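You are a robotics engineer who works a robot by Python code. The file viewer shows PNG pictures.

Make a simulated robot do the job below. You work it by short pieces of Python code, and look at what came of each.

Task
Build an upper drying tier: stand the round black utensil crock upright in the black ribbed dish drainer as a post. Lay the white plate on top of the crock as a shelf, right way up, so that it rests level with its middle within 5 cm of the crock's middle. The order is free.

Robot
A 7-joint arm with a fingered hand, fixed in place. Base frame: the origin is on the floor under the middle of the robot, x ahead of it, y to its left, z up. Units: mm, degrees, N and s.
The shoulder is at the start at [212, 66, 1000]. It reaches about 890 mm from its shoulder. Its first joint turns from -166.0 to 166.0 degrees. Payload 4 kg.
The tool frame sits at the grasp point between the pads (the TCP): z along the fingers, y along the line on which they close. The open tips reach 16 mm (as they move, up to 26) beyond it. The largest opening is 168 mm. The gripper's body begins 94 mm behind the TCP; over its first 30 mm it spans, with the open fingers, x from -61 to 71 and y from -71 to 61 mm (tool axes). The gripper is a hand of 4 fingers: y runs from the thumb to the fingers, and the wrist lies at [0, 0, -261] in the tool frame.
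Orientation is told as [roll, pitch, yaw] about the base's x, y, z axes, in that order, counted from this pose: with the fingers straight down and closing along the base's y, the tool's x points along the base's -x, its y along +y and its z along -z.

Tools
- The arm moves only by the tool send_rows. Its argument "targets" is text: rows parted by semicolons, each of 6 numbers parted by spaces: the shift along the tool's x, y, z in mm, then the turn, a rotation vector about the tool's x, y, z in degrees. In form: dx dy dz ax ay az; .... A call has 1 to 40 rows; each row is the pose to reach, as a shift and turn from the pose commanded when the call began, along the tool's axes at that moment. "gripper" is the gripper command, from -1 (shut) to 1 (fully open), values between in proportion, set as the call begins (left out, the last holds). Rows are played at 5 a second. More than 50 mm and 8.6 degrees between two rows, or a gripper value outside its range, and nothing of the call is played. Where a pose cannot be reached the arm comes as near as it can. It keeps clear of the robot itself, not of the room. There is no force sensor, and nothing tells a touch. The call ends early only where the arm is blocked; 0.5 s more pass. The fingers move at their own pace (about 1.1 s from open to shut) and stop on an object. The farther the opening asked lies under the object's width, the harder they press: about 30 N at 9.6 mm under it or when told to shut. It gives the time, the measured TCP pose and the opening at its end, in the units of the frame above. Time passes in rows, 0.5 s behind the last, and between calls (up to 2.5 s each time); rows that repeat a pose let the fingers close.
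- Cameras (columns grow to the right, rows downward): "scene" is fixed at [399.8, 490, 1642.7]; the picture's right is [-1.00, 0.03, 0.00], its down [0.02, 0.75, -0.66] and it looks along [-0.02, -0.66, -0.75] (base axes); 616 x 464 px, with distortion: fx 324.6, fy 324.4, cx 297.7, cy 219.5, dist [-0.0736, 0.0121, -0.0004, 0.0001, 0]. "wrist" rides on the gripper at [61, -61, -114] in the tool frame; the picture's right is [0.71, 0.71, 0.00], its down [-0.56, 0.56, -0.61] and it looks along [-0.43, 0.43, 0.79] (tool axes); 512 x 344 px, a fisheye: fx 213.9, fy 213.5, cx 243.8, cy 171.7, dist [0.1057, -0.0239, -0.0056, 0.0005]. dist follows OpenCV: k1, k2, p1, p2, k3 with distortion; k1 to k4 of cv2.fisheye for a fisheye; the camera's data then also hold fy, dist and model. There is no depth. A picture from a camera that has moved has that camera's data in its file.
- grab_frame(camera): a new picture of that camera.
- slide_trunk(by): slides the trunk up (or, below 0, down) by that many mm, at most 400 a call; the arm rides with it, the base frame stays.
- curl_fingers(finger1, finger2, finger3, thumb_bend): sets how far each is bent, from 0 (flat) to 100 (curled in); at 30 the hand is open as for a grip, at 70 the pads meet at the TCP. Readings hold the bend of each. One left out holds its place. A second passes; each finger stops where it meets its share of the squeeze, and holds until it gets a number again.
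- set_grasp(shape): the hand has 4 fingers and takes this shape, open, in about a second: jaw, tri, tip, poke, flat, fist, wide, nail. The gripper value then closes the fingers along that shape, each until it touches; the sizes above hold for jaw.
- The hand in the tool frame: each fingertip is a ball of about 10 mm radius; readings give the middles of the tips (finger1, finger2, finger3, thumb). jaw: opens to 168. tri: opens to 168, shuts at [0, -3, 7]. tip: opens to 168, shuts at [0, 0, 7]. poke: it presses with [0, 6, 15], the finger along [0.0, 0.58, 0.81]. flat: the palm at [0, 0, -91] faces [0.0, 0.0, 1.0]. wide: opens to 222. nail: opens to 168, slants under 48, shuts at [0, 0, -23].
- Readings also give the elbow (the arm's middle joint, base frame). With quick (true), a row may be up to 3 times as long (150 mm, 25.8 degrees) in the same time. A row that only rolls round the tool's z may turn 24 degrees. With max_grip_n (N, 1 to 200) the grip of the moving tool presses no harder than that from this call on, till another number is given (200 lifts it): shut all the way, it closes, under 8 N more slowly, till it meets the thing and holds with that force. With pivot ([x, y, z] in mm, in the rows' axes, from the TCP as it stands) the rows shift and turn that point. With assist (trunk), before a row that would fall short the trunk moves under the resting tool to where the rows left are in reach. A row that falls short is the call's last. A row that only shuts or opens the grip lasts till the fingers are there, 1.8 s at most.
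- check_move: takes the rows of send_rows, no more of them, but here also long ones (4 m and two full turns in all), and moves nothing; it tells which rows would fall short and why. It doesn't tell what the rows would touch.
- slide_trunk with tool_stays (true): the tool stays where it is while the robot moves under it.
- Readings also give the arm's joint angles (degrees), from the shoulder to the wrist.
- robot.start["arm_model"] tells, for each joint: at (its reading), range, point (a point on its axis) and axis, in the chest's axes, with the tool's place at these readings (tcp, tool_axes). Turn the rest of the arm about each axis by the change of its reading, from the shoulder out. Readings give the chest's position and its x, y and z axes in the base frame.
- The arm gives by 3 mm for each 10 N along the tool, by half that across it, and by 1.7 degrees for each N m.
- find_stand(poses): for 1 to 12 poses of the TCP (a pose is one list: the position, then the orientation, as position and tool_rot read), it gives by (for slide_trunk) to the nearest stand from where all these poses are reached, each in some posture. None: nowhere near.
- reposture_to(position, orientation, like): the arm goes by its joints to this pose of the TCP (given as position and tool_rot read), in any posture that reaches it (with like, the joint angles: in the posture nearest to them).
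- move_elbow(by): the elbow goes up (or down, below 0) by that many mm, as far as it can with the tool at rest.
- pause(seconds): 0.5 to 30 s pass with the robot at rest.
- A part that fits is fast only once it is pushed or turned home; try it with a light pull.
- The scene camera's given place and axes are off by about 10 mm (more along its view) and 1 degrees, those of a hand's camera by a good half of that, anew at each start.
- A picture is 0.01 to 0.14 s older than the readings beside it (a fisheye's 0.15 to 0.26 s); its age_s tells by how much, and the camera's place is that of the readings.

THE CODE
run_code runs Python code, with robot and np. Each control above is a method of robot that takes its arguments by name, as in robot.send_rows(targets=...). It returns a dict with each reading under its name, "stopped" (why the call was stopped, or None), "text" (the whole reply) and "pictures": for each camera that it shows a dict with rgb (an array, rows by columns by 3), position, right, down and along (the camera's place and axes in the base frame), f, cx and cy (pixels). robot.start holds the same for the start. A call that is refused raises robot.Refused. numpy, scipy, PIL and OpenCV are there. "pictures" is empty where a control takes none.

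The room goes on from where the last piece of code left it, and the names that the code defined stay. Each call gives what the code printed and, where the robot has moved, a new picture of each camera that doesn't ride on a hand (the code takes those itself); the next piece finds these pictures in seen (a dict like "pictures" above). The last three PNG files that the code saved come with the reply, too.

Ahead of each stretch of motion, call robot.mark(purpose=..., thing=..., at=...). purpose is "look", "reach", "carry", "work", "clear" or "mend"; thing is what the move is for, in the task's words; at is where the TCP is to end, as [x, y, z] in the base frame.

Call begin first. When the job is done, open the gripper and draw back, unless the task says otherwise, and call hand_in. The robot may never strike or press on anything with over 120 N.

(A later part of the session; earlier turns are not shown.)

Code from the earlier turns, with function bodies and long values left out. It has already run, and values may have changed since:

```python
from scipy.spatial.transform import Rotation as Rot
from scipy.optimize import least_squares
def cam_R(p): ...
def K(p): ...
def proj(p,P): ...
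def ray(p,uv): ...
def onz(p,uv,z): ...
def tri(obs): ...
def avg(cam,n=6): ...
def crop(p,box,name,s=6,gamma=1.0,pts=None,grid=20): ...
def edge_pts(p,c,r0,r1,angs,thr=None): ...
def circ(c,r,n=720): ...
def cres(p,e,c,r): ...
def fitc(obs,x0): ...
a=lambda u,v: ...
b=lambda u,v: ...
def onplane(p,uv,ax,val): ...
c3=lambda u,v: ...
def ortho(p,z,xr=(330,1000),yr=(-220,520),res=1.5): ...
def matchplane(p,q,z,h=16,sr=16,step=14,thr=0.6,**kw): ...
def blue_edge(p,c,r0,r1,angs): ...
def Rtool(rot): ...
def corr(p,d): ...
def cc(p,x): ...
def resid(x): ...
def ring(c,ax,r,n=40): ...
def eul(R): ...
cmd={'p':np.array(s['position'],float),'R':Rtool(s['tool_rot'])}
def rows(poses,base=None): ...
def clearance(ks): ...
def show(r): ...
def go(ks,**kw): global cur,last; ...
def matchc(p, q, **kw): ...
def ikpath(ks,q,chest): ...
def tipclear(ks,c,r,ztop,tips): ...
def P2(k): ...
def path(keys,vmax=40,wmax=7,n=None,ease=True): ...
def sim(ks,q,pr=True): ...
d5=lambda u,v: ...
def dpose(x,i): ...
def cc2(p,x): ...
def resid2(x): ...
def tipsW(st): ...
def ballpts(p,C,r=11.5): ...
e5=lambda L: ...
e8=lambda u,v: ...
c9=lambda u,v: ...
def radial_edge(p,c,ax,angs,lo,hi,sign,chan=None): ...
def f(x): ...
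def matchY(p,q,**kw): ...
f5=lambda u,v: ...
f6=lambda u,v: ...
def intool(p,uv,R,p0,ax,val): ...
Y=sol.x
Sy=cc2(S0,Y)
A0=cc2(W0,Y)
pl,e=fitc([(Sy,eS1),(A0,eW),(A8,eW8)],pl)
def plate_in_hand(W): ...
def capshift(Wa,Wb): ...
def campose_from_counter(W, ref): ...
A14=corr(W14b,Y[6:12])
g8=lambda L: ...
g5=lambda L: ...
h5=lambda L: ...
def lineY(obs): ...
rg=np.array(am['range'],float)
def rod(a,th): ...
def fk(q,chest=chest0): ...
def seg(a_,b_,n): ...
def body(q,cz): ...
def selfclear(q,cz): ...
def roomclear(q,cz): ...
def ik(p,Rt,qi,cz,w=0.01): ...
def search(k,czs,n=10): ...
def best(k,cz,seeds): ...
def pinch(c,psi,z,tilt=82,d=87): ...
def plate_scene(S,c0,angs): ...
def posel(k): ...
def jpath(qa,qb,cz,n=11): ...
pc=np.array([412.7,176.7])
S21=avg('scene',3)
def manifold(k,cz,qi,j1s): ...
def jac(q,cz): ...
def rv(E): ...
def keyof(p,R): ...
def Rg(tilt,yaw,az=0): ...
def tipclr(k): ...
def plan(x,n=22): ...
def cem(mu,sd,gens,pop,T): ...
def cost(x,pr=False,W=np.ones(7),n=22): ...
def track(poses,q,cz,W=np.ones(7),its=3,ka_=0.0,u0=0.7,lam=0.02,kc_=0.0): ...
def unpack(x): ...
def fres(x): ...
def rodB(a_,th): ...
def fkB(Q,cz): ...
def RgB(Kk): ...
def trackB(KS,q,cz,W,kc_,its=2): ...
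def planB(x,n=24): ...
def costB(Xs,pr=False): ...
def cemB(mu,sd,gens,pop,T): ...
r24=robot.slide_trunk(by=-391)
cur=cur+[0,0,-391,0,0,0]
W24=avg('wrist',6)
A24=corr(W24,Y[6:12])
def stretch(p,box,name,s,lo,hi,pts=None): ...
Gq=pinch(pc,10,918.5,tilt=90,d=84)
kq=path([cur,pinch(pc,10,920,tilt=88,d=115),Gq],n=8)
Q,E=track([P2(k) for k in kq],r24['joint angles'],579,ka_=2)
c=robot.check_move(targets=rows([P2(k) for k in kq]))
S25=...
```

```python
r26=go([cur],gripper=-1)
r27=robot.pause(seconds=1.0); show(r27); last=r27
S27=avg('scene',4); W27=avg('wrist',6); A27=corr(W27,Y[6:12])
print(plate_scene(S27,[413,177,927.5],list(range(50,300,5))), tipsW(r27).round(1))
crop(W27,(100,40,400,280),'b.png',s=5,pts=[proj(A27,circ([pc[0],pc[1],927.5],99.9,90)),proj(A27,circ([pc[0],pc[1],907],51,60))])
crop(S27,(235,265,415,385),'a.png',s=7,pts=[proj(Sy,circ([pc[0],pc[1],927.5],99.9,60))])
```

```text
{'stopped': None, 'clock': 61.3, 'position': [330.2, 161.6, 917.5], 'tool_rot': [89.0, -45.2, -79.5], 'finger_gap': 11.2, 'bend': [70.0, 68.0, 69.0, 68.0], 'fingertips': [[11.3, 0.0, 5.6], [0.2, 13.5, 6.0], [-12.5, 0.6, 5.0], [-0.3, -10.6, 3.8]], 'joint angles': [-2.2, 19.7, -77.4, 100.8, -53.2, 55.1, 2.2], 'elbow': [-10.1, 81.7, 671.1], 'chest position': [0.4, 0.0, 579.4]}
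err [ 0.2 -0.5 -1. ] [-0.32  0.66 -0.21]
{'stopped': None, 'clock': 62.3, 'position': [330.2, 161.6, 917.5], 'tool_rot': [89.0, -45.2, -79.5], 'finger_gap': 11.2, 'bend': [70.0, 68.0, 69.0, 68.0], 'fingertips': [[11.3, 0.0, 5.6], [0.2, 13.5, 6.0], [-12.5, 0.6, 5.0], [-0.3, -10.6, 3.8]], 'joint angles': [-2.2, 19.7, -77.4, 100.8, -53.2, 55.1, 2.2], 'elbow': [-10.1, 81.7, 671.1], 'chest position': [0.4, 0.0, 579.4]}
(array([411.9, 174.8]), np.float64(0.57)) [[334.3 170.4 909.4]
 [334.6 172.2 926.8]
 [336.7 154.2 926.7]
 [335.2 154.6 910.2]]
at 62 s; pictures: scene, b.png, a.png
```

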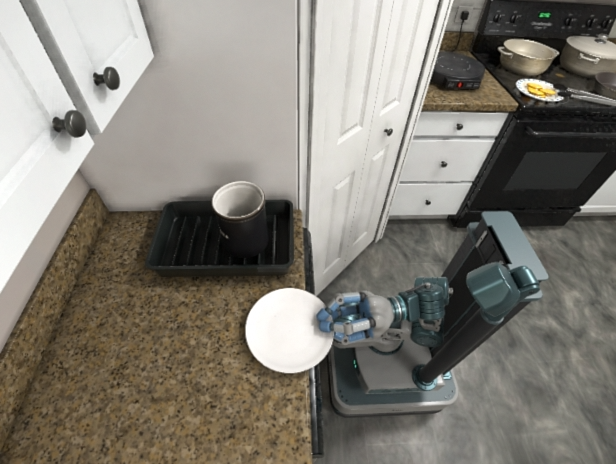

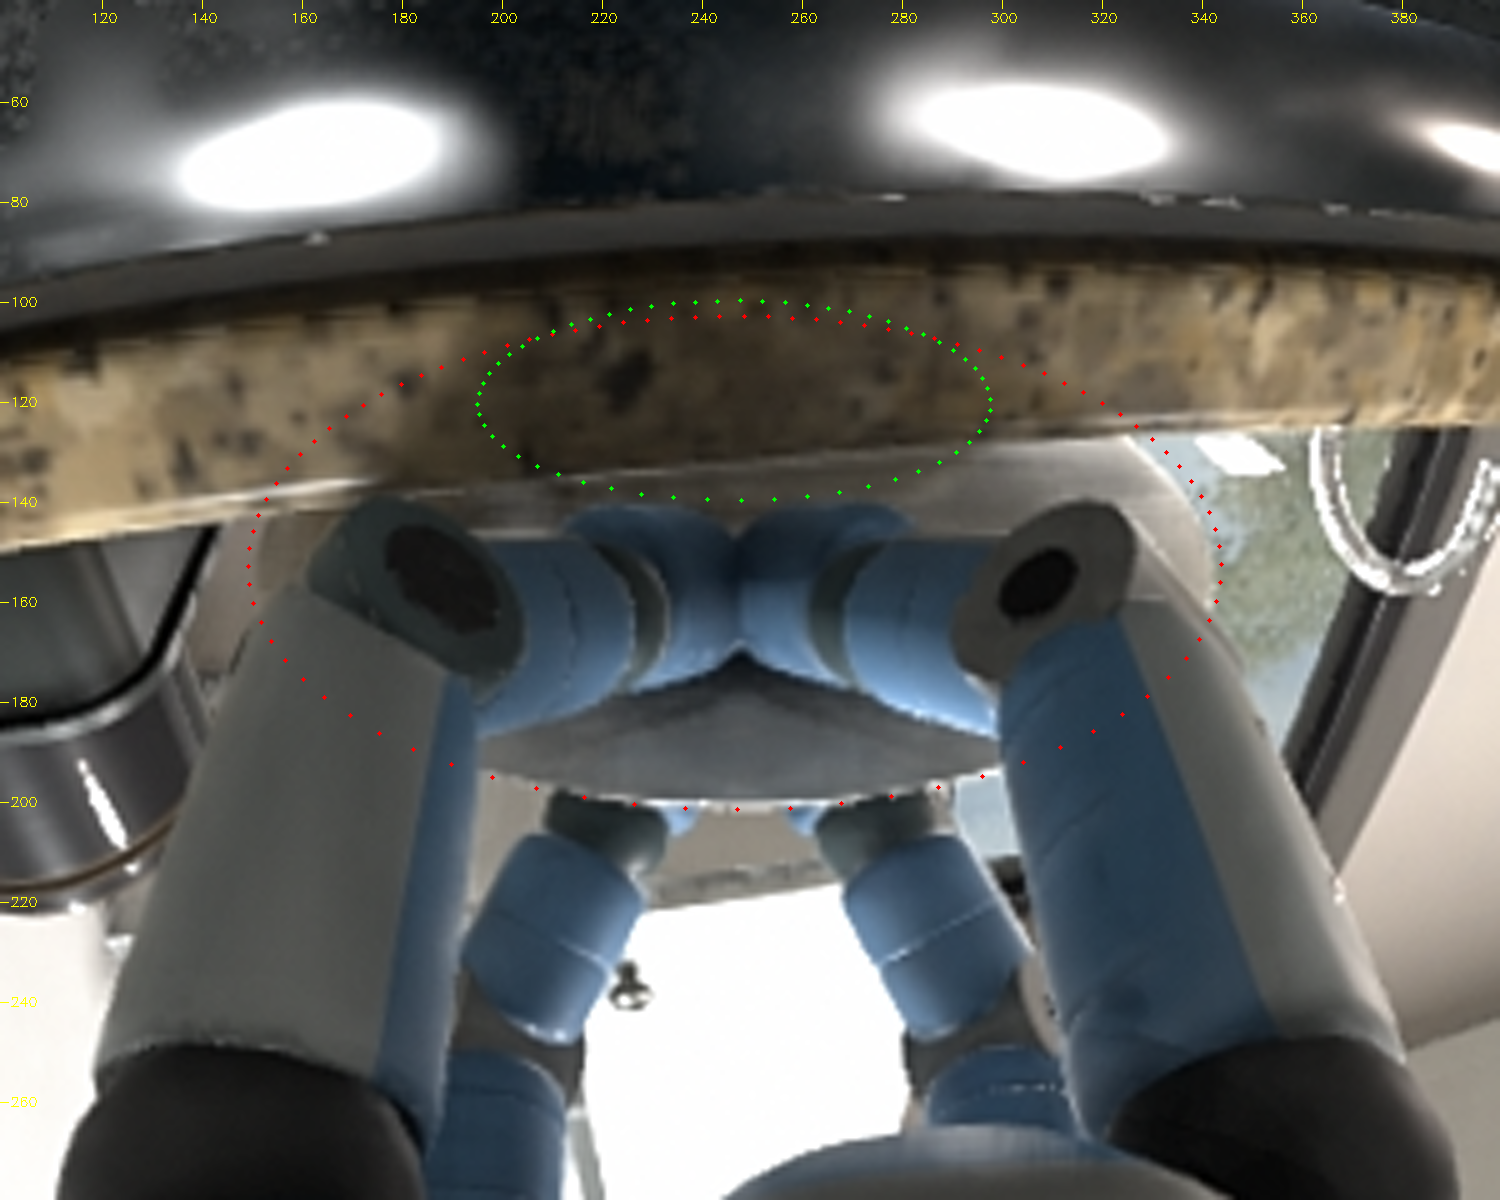

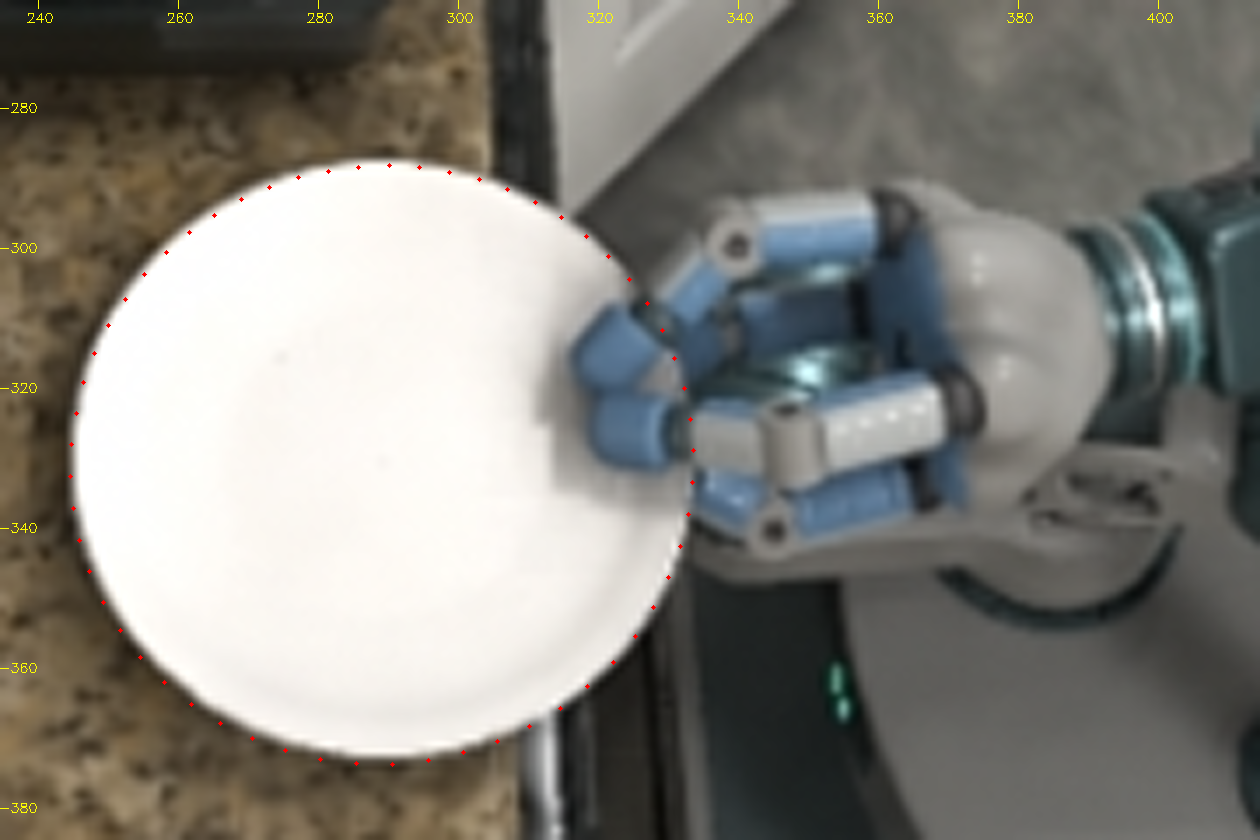

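```python
robot.mark(purpose='carry',thing='white plate',at=[445,-55,1108])
r28=go(np.array([cur+[0,0,z,0,0,0] for z in (2,6,11,15,15)]))
S28=avg('scene',5); W28=avg('wrist',6); A28=corr(W28,Y[6:12])
def plate3d(S,c0,angs,W=None,ew=None,tilt0=(0,0)):
    uv=proj(Sy,circ(c0,pl[3],90)); c=(uv.max(0)+uv.min(0))/2; ax=(uv.max(0)-uv.min(0))/2
    e=radial_edge(S,c,ax,angs,-7,7,-1,chan=lambda g:g.min(2))
    def rr(p,e,x):
        n=np.array([-np.tan(np.radians(x[3])),-np.tan(np.radians(x[4])),1.]); d=ray(p,e); t=((x[:3]-p['position'])@n)/(d@n); return np.linalg.norm(p['position']+d*t[:,None]-x[:3],axis=1)-pl[3]
    f=lambda x:np.r_[rr(Sy,e,x),rr(W,ew,x)*0.5 if W is not None else []]
    r=least_squares(f,np.r_[c0,tilt0],loss='soft_l1',f_scale=0.3); return r.x.round(1),np.median(np.abs(r.fun)).round(2),e
for nm,S,z in (('S21',S21,927),('S25',S25,927),('S27',S27,927),('S28',S28,942)): print(nm,plate3d(S,[413,176,z],list(range(40,305,4)))[:2])
crop(W28,(100,40,400,280),'b.png',s=5,pts=[proj(A28,circ([pc[0],pc[1],942.5],99.9,90)),proj(A28,circ([pc[0],pc[1],922],51,60))])
crop(S28,(235,265,415,385),'a.png',s=7,pts=[proj(Sy,circ([pc[0],pc[1],942.5],99.9,60))])
```

```text
{'stopped': None, 'clock': 63.5, 'position': [331.2, 161.7, 933.9], 'tool_rot': [89.8, -44.8, -79.9], 'finger_gap': 11.4, 'bend': [70.0, 69.0, 69.0, 68.0], 'fingertips': [[10.3, -0.6, 4.8], [0.1, 12.7, 4.7], [-12.5, 0.6, 5.0], [-0.3, -10.6, 3.8]], 'joint angles': [-3.6, 20.2, -74.2, 96.9, -52.5, 56.0, 2.3], 'elbow': [-7.1, 83.4, 686.3], 'chest position': [0.4, 0.0, 579.4]}
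err [ 1.2 -0.4  0.4] [ 0.17  0.17 -0.04]
S21 (array([412.7, 176.6, 926.5,   1.4,  -0.1]), np.float64(0.27))
S25 (array([412.8, 176.4, 926. ,   1.4,  -0.1]), np.float64(0.3))
S27 (array([411.7, 174.4, 926.5,   2.6,  -0.3]), np.float64(0.37))
S28 (array([411.3, 173.8, 944.3,   4.6,  -0.1]), np.float64(0.34))
at 64 s; pictures: scene, b.png, a.png
```

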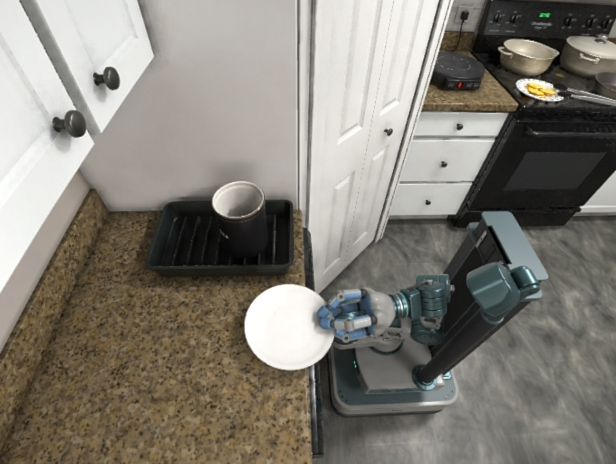

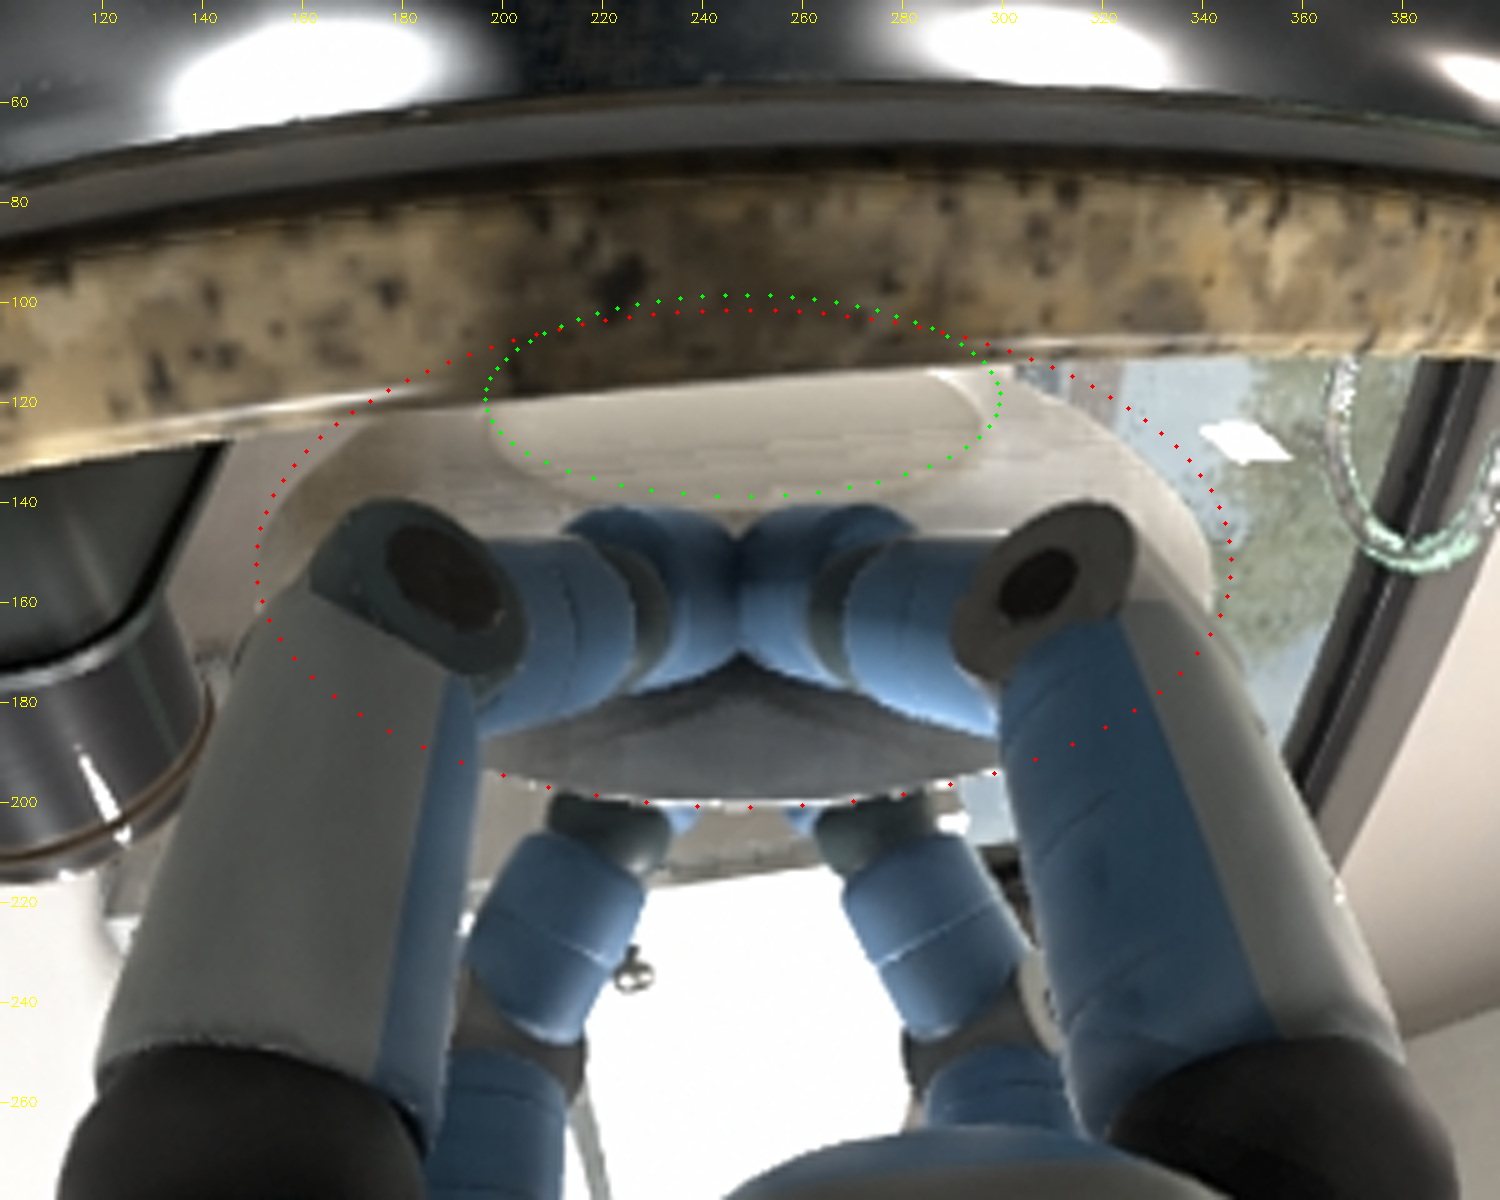

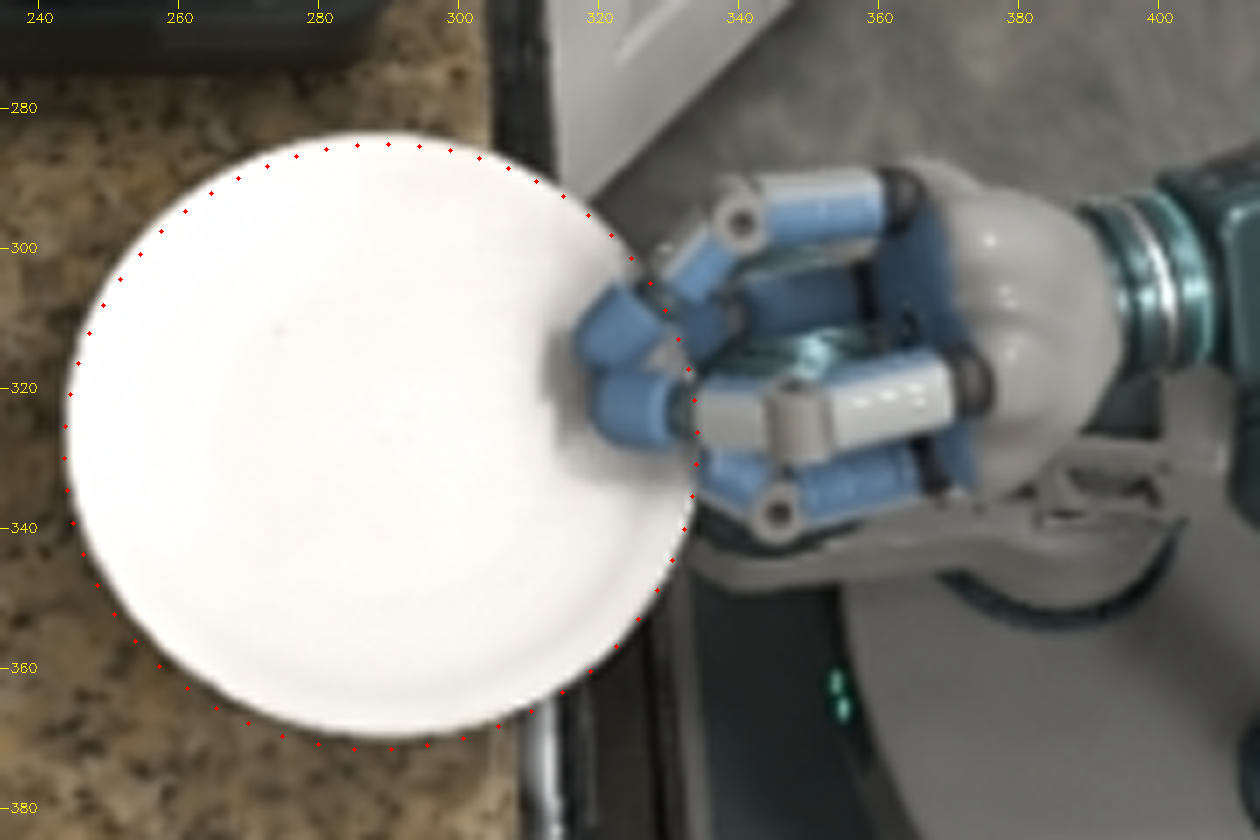

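```python
cc_=np.array([528.4,-64.8])
for psi in (0,-8,-15):
    st=cur+[0,0,190,0,0,0]; H=pinch(cc_,psi,1125,tilt=87,d=83)
    kk=path([st,[365,75,1130,88,-45,5+psi*.4],[415,-25,1131,87,-45,psi*.9],H],n=16)
    Q,E=track([P2(k) for k in np.vstack([kk,H-[0,0,20,0,0,0]])],r28['joint angles'],579.4+190,ka_=2)
    print(psi,Q[[4,8,12,-1]].round().tolist(),E.max().round(1),np.minimum(Q-rg[:,0],rg[:,1]-Q).min().round(),min(selfclear(q,769) for q in Q).round(),min(roomclear(q,769) for q in Q).round())
r29=robot.slide_trunk(by=190); show(r29); last=r29
cur=cur+[0,0,190,0,0,0]; cmd['p'],cmd['R']=P2(cur)
S29=avg('scene',5); W29=avg('wrist',6); A29=corr(W29,Y[6:12])
print(plate3d(S29,[412,174,1134],list(range(40,305,4)))[:2])
crop(W29,(100,40,400,280),'b.png',s=5,pts=[proj(A29,circ([pc[0],pc[1],1132.5],99.9,90)),proj(A29,circ([pc[0],pc[1],1112],51,60))])
```

```text
0 [[9.0, 9.0, -72.0, 99.0, -46.0, 56.0, -5.0], [23.0, -2.0, -69.0, 103.0, -39.0, 52.0, -14.0], [36.0, -13.0, -62.0, 107.0, -33.0, 43.0, -22.0], [41.0, -16.0, -62.0, 115.0, -32.0, 36.0, -26.0]] 0.0 9.0 31.0 52.0
-8 [[7.0, 12.0, -72.0, 98.0, -47.0, 57.0, -4.0], [19.0, 6.0, -70.0, 101.0, -41.0, 54.0, -10.0], [29.0, 4.0, -65.0, 105.0, -38.0, 47.0, -17.0], [31.0, 6.0, -66.0, 113.0, -38.0, 39.0, -20.0]] 0.0 9.0 31.0 52.0
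-15 [[6.0, 15.0, -73.0, 97.0, -48.0, 58.0, -3.0], [17.0, 12.0, -70.0, 99.0, -43.0, 56.0, -8.0], [24.0, 16.0, -67.0, 103.0, -42.0, 49.0, -13.0], [24.0, 23.0, -68.0, 111.0, -44.0, 41.0, -14.0]] 0.0 9.0 30.0 52.0
{'stopped': None, 'clock': 66.3, 'position': [330.3, 163.3, 1124.9], 'tool_rot': [90.2, -45.0, -80.5], 'finger_gap': 11.0, 'bend': [70.0, 69.0, 69.0, 68.0], 'fingertips': [[10.3, -0.6, 4.8], [0.1, 12.7, 4.7], [-12.5, 0.6, 5.0], [0.1, -9.3, 3.7]], 'joint angles': [-0.5, 19.1, -74.5, 96.3, -55.3, 54.7, 4.8], 'elbow': [-3.2, 79.9, 875.1], 'chest position': [-0.3, 0.4, 770.4]}
(array([ 410.1,  174. , 1136.7,    5.2,    0.9]), np.float64(0.22))
at 66 s; pictures: scene, b.png
```

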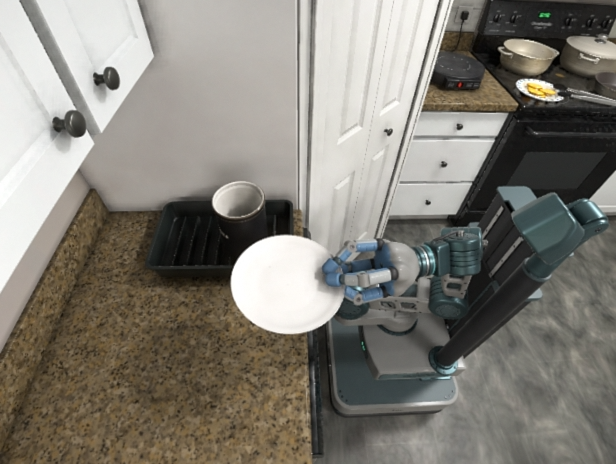

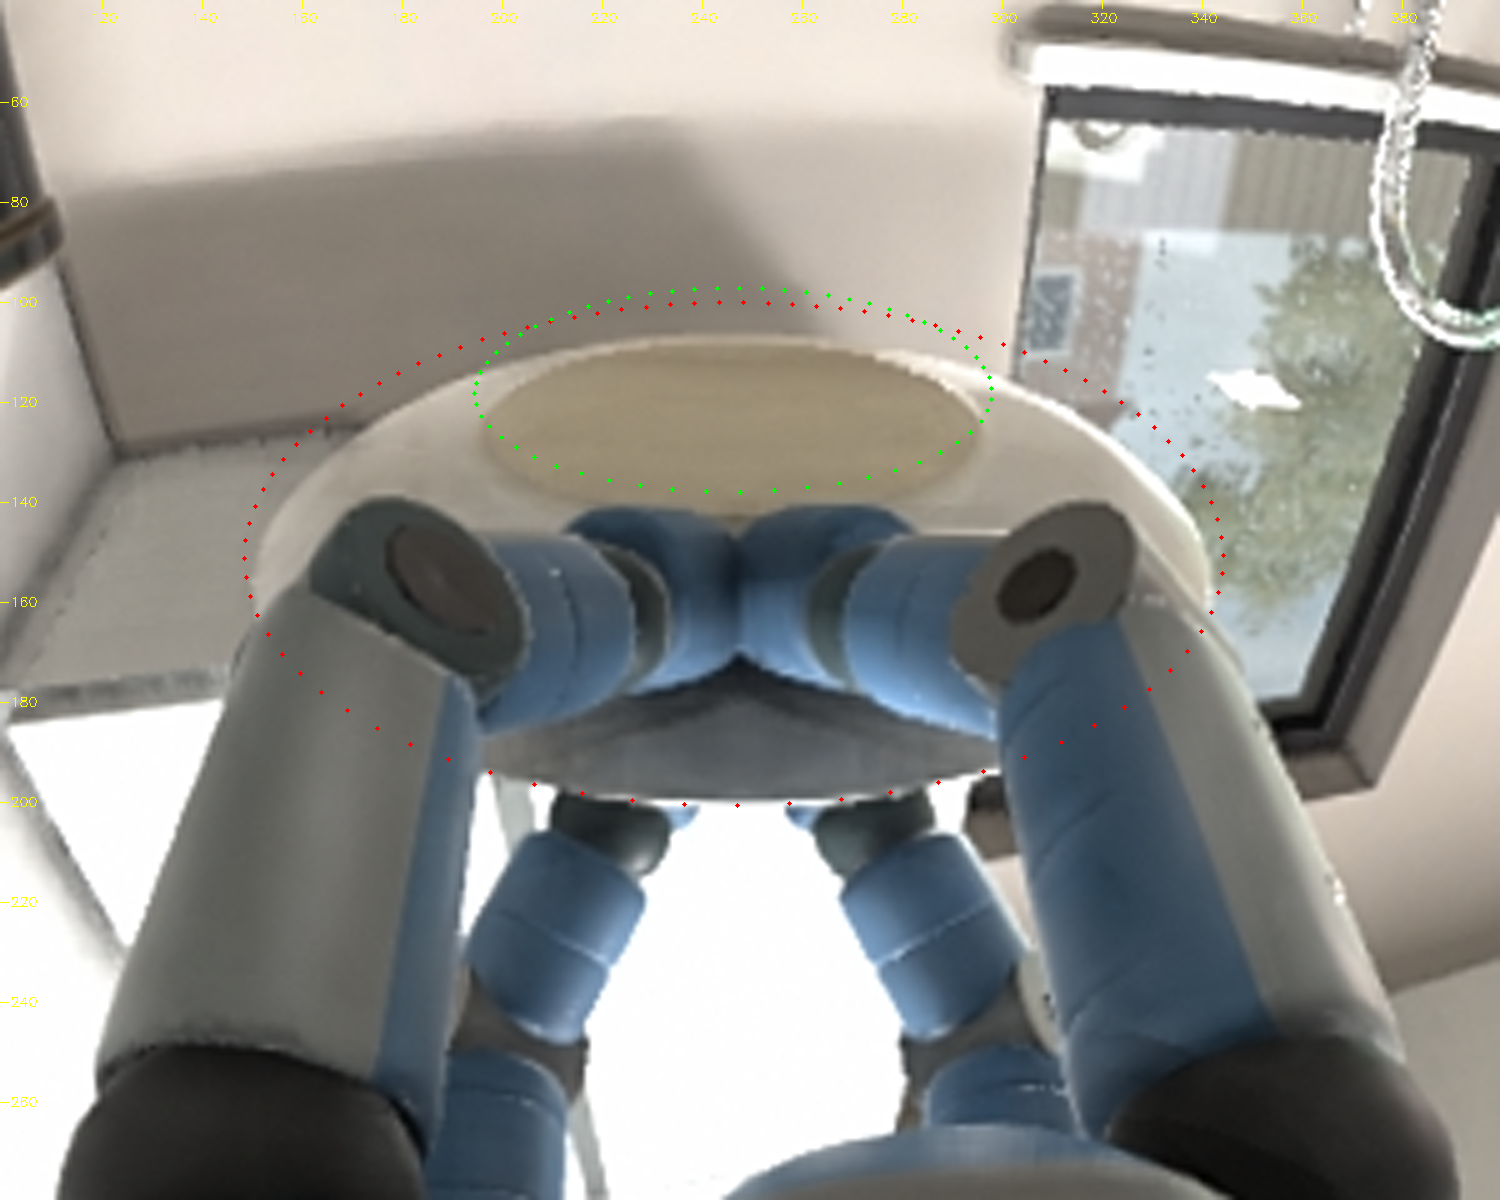

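```python
k5=lambda L:np.array(L)/5+[100,40]-.4
rimW=k5([(252,575),(268,515),(305,465),(360,425),(440,385),(530,356),(630,340),(730,334),(830,341),(930,358),(1020,385),(1100,425),(1160,470),(1200,525),(1213,580),(500,776),(580,792),(660,799),(740,801),(820,799),(900,791),(985,774)])
x29,m29,_=plate3d(S29,[412,174,1134],list(range(40,305,4)),A29,rimW); print(x29,m29)
def rr(p,e,x,r=pl[3]):
    n=np.array([-np.tan(np.radians(x[3])),-np.tan(np.radians(x[4])),1.]); d=ray(p,e); t=((x[:3]-p['position'])@n)/(d@n); return np.linalg.norm(p['position']+d*t[:,None]-x[:3],axis=1)-r
r=least_squares(lambda x:rr(A29,rimW,x),x29,loss='soft_l1',f_scale=0.5); xw=r.x; print('wrist only',xw.round(1),np.median(np.abs(r.fun)).round(2))
baseW=k5([(478,432),(500,392),(560,364),(640,348),(730,344),(820,349),(900,366),(960,395),(982,432),(965,470),(920,497),(560,500),(505,472)])
n=np.array([-np.tan(np.radians(xw[3])),-np.tan(np.radians(xw[4])),1.]); n/=np.linalg.norm(n)
rb=least_squares(lambda y:rr(A29,baseW,np.r_[xw[:3]-y[0]*n,xw[3:]],y[1]),[20,51]); print('base depth, radius',rb.x.round(1),np.abs(rb.fun).mean().round(2))
Rm=Rtool(r29['tool_rot']); pm=np.array(r29['position'])
for x in (x29,xw):
    n=np.array([-np.tan(np.radians(x[3])),-np.tan(np.radians(x[4])),1.]); n/=np.linalg.norm(n)
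    B=np.array([[np.cos(np.radians(10)),np.sin(np.radians(10)),0],[-np.sin(np.radians(10)),np.cos(np.radians(10)),0],[0,0,1]])
    print((B@(x[:3]-cmd['p'])).round(1),np.degrees(B@n)[:2].round(1))
# camera pose as given, against the commanded pose
print(cmd['R'].T@(W29['position']-cmd['p']), Rot.from_matrix(Rm@cmd['R'].T).as_rotvec(degrees=True).round(2))
```

```text
[ 410.5  173.3 1135.7    4.     0.5] 0.45
wrist only [ 415.1  177.3 1139.3    2.3    0.9] 0.41
base depth, radius [15.  50.7] 1.62
[81.2 -3.  12.2] [-4.   0.2]
[86.5  0.1 15.8] [-2.4 -0.5]
[  60.3691655   -59.55614459 -113.90682024] [ 0.02 -0.14 -0.36]
at 66 s; pictures: none, as the robot has not moved
```

```python
psi=-4
H=pinch(cc_,psi,1122,tilt=87,d=82.5)
kk=path([cur,[362,75,1130,88,-45,3.5],[415,-25,1131,87,-45,-3],H],n=17)
c=robot.check_move(targets=rows([P2(k) for k in np.vstack([kk,H-[0,0,18,0,0,0]])])); print(c['text'],H)
if c['text'].startswith('every'):
    robot.mark(purpose='carry',thing='white plate',at=[446,-59,1106])
    r30=go(np.vstack([kk,kk[-1:]]))
    S30=avg('scene',5); W30=avg('wrist',6); A30=corr(W30,Y[6:12])
    print(plate3d(S30,[528,-65,1131],list(range(40,305,4)))[:2])
    crop(W30,(100,0,400,240),'b.png',s=5,gamma=0.7,pts=[proj(A30,circ([cc_[0],cc_[1],1131],99.9,90)),proj(A30,circ([cc_[0],cc_[1],1096],61.5,90))])
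    crop(S30,(160,130,360,280),'a.png',s=7,gamma=0.7,pts=[proj(Sy,circ([cc_[0],cc_[1],1131],99.9,60))])
```

```text
every row is in reach
fingertips at the last pose, as now bent (base frame): [[451.0, -52.0, 1097.0], [452.0, -50.0, 1113.0], [451.0, -69.0, 1113.0], [449.0, -66.0, 1097.0]] [ 446.10096585  -59.04509092 1122.           87.          -45.           -4.        ]
{'stopped': None, 'clock': 70.1, 'position': [447.3, -58.8, 1123.7], 'tool_rot': [85.8, -44.9, -91.1], 'finger_gap': 10.9, 'bend': [70.0, 69.0, 69.0, 68.0], 'fingertips': [[10.3, -0.6, 4.8], [0.1, 12.7, 4.7], [-12.2, -0.4, 5.2], [0.1, -9.3, 3.7]], 'joint angles': [35.8, -4.8, -61.3, 108.9, -36.0, 39.7, -21.6], 'elbow': [11.1, 10.2, 930.1], 'chest position': [-0.3, 0.3, 770.4]}
err [1.2 0.2 1.7] [ 0.02 -0.03 -0.07]
(array([ 528.5,  -65. , 1133.4,    1.9,    0.2]), np.float64(0.33))
at 70 s; pictures: scene, b.png, a.png
```

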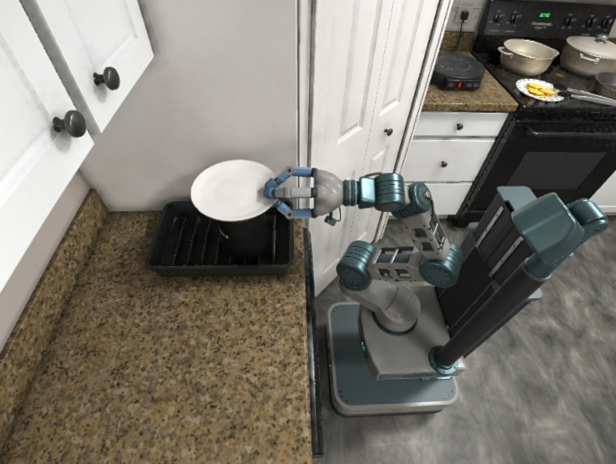

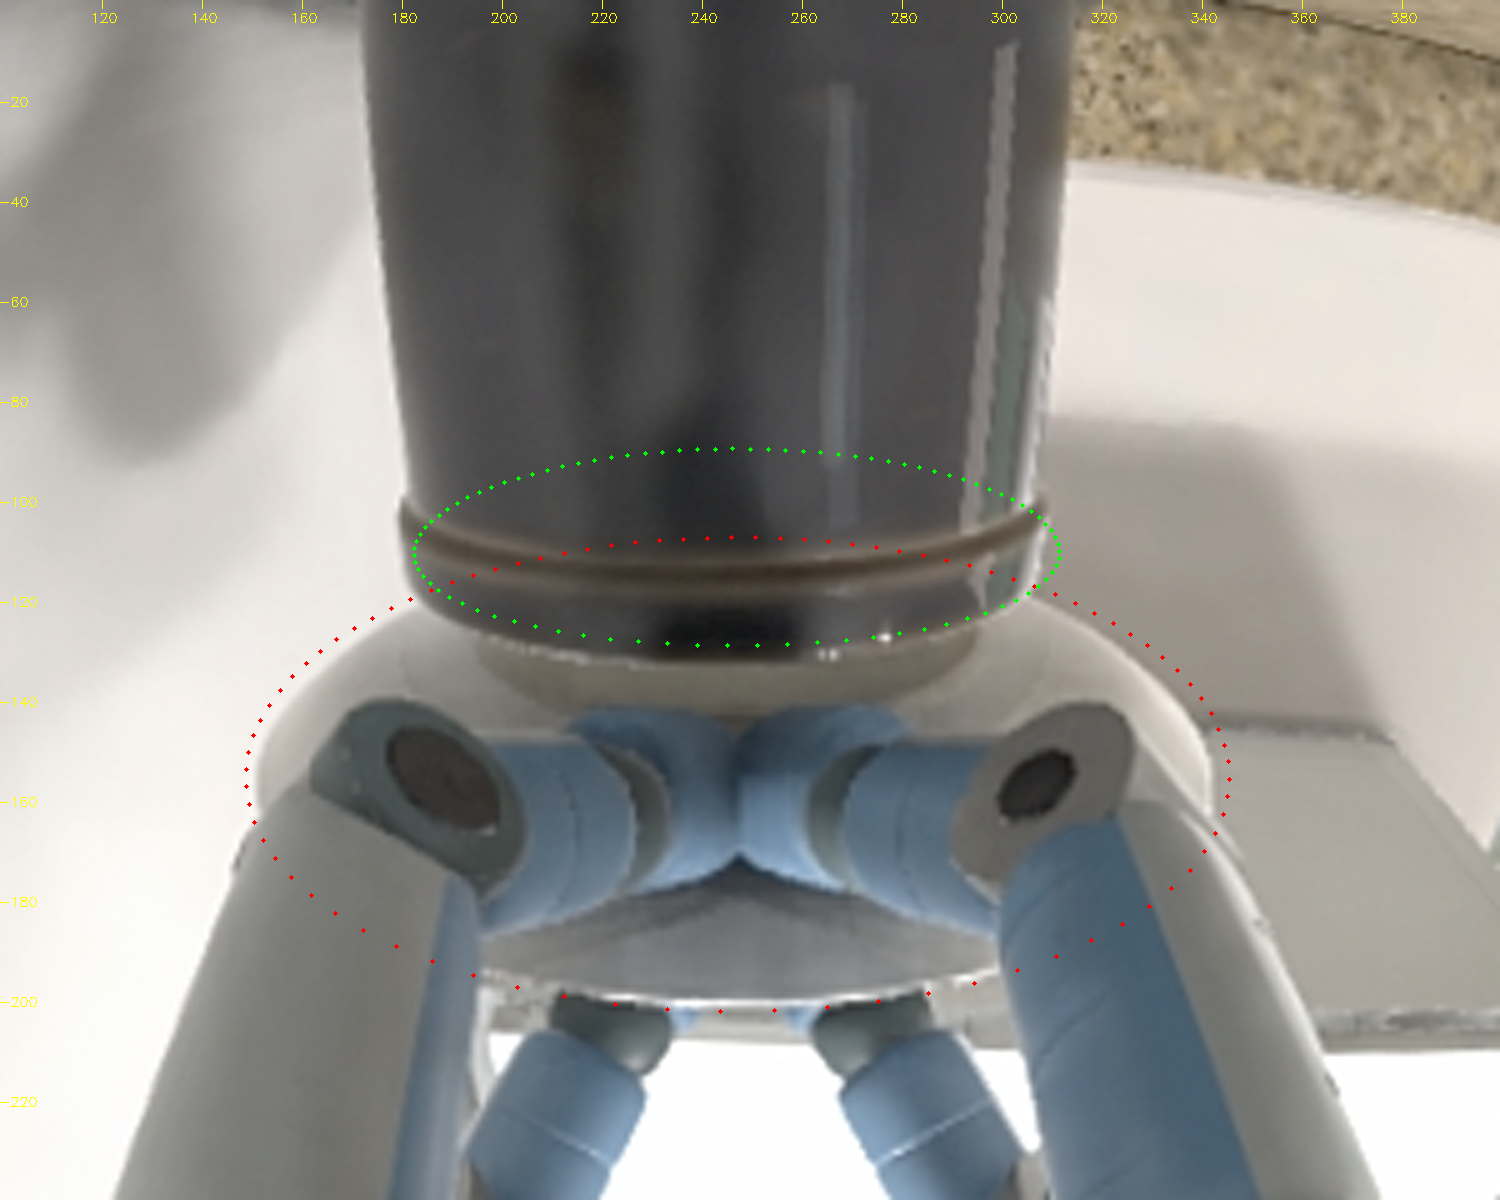

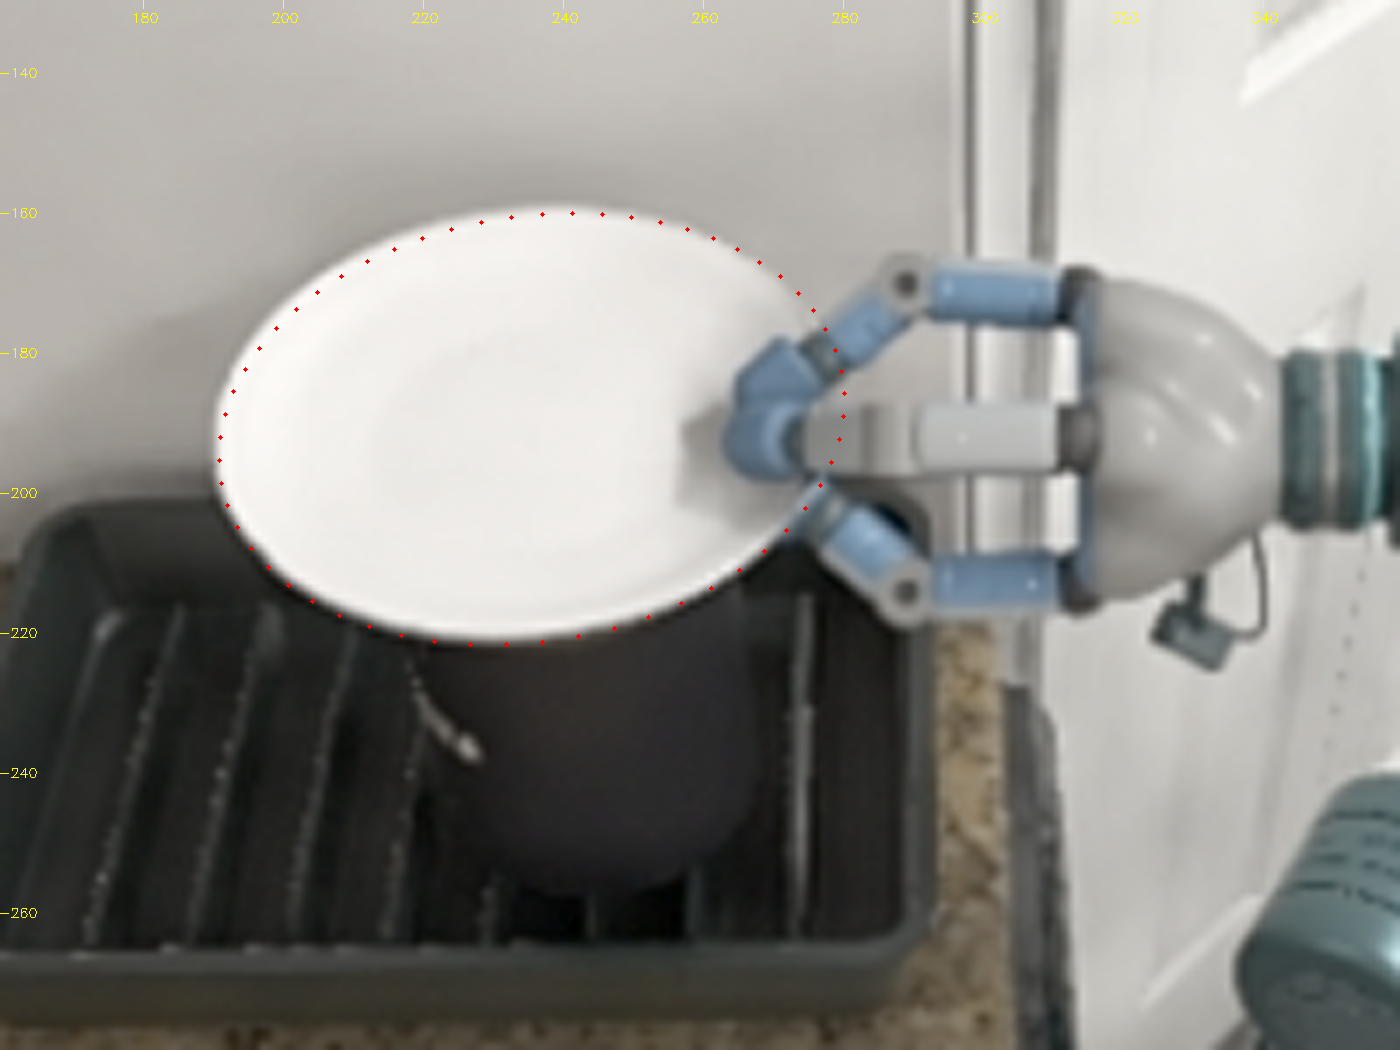

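```python
Fp=cur+np.array([-0.7,-0.9,-17.5,-0.3,0,0])
r31=go(np.array([cur+(Fp-cur)*t for t in (0.25,0.55,0.78,0.92,1.0,1.0)]))
S31=avg('scene',5); W31=avg('wrist',6); A31=corr(W31,Y[6:12])
print(plate3d(S31,[528,-65,1116],list(range(40,305,4)))[:2])
crop(W31,(100,0,400,240),'b.png',s=5,gamma=0.7,pts=[rimW,baseW])
crop(S31,(160,130,360,280),'a.png',s=7,gamma=0.7,pts=[proj(Sy,circ([cc_[0],cc_[1],1116],99.9,60))])
```

```text
{'stopped': None, 'clock': 71.4, 'position': [445.9, -59.8, 1106.3], 'tool_rot': [85.5, -45.0, -90.9], 'finger_gap': 10.7, 'bend': [70.0, 69.0, 69.0, 68.0], 'fingertips': [[10.3, -0.6, 4.8], [0.1, 12.7, 4.7], [-12.2, -0.4, 5.2], [0.1, -9.3, 3.7]], 'joint angles': [36.3, -4.4, -64.0, 113.5, -36.3, 38.0, -22.3], 'elbow': [5.8, 16.8, 914.9], 'chest position': [-0.4, 0.3, 770.5]}
err [0.5 0.1 1.8] [-0.1  -0.11 -0.08]
(array([ 528.1,  -65.5, 1117.2,    2.5,    0.1]), np.float64(0.39))
at 71 s; pictures: scene, b.png, a.png
```

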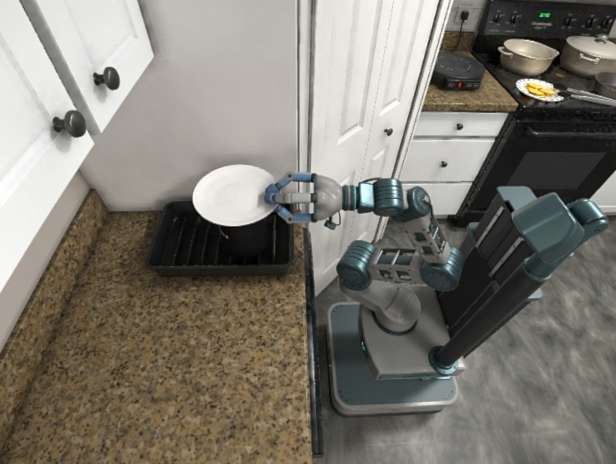

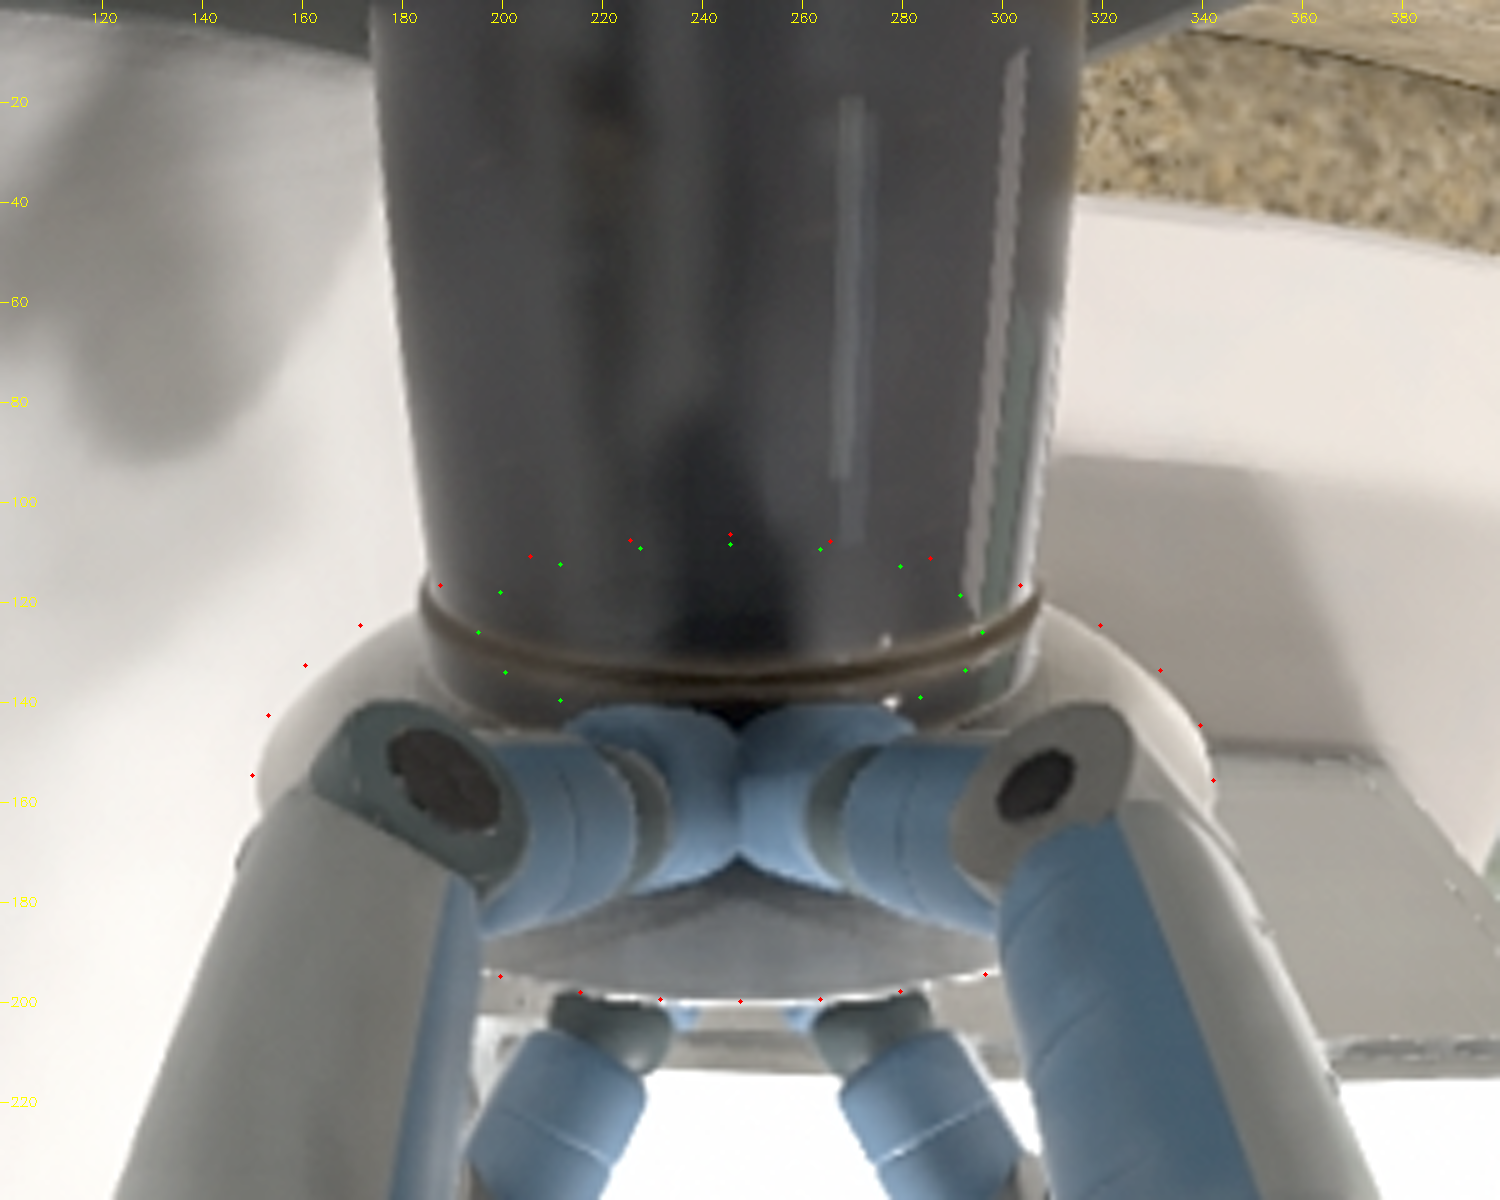

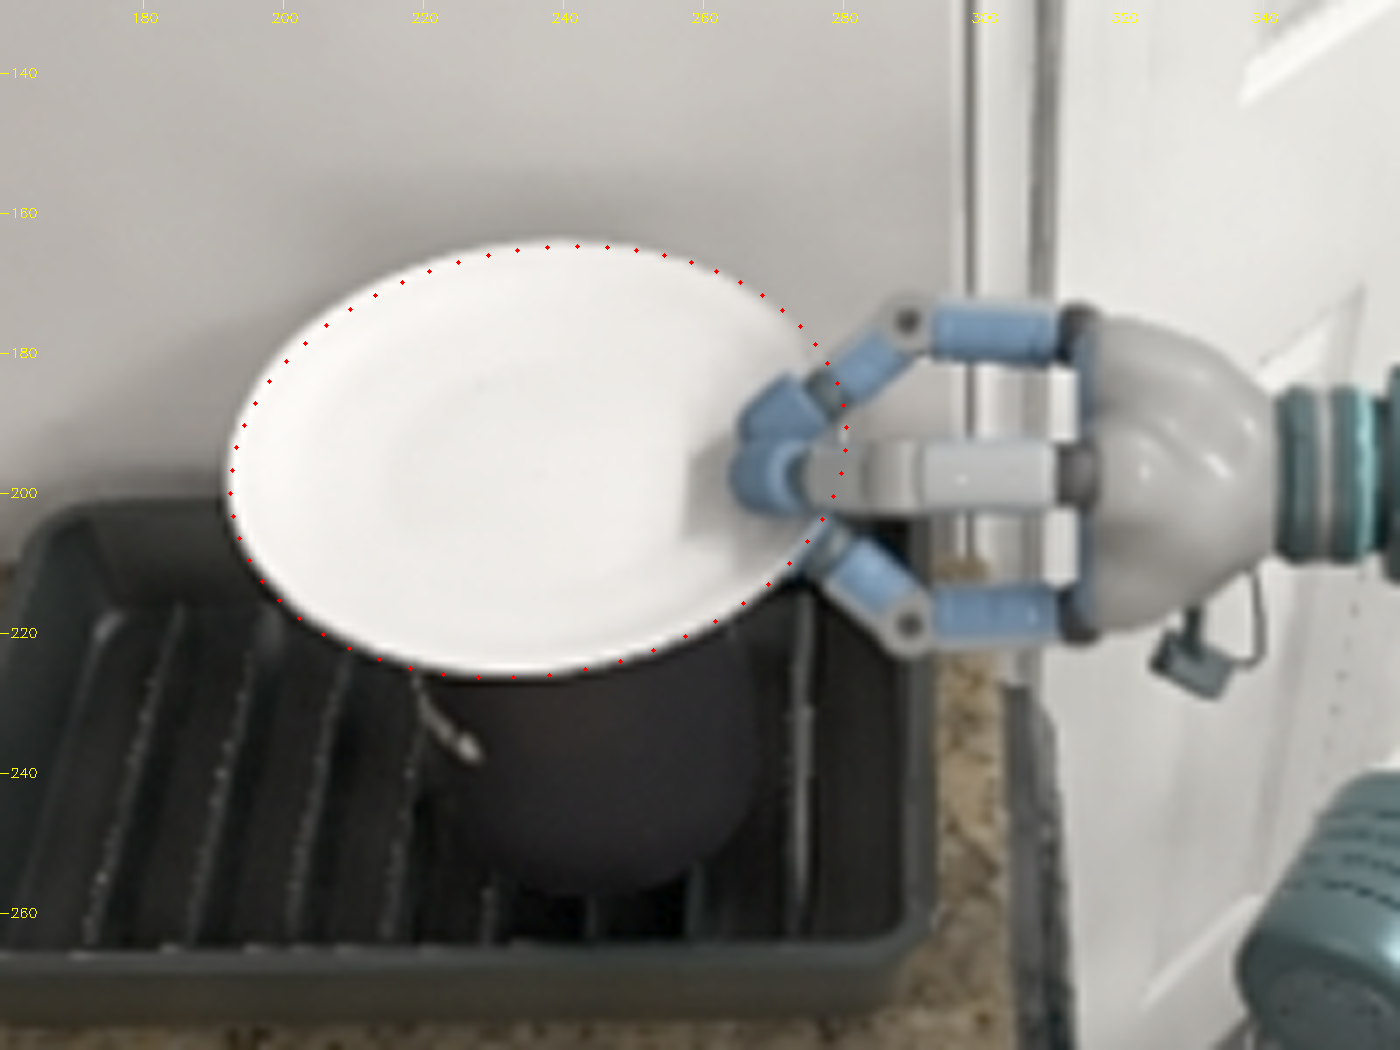

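```python
k0=cur.copy()
u=np.array([np.cos(np.radians(k0[5])),np.sin(np.radians(k0[5])),0,0,0,0])
ks=[k0-u*d for d in (2,5,8,10,11,20,40,65,90,105,112)]
print(robot.check_move(targets=rows([P2(k) for k in ks]))['text'])
```

```text
every row is in reach
fingertips at the last pose, as now bent (base frame): [[339.0, -45.0, 1098.0], [340.0, -43.0, 1114.0], [339.0, -61.0, 1113.0], [337.0, -59.0, 1098.0]]
at 71 s; pictures: scene
```

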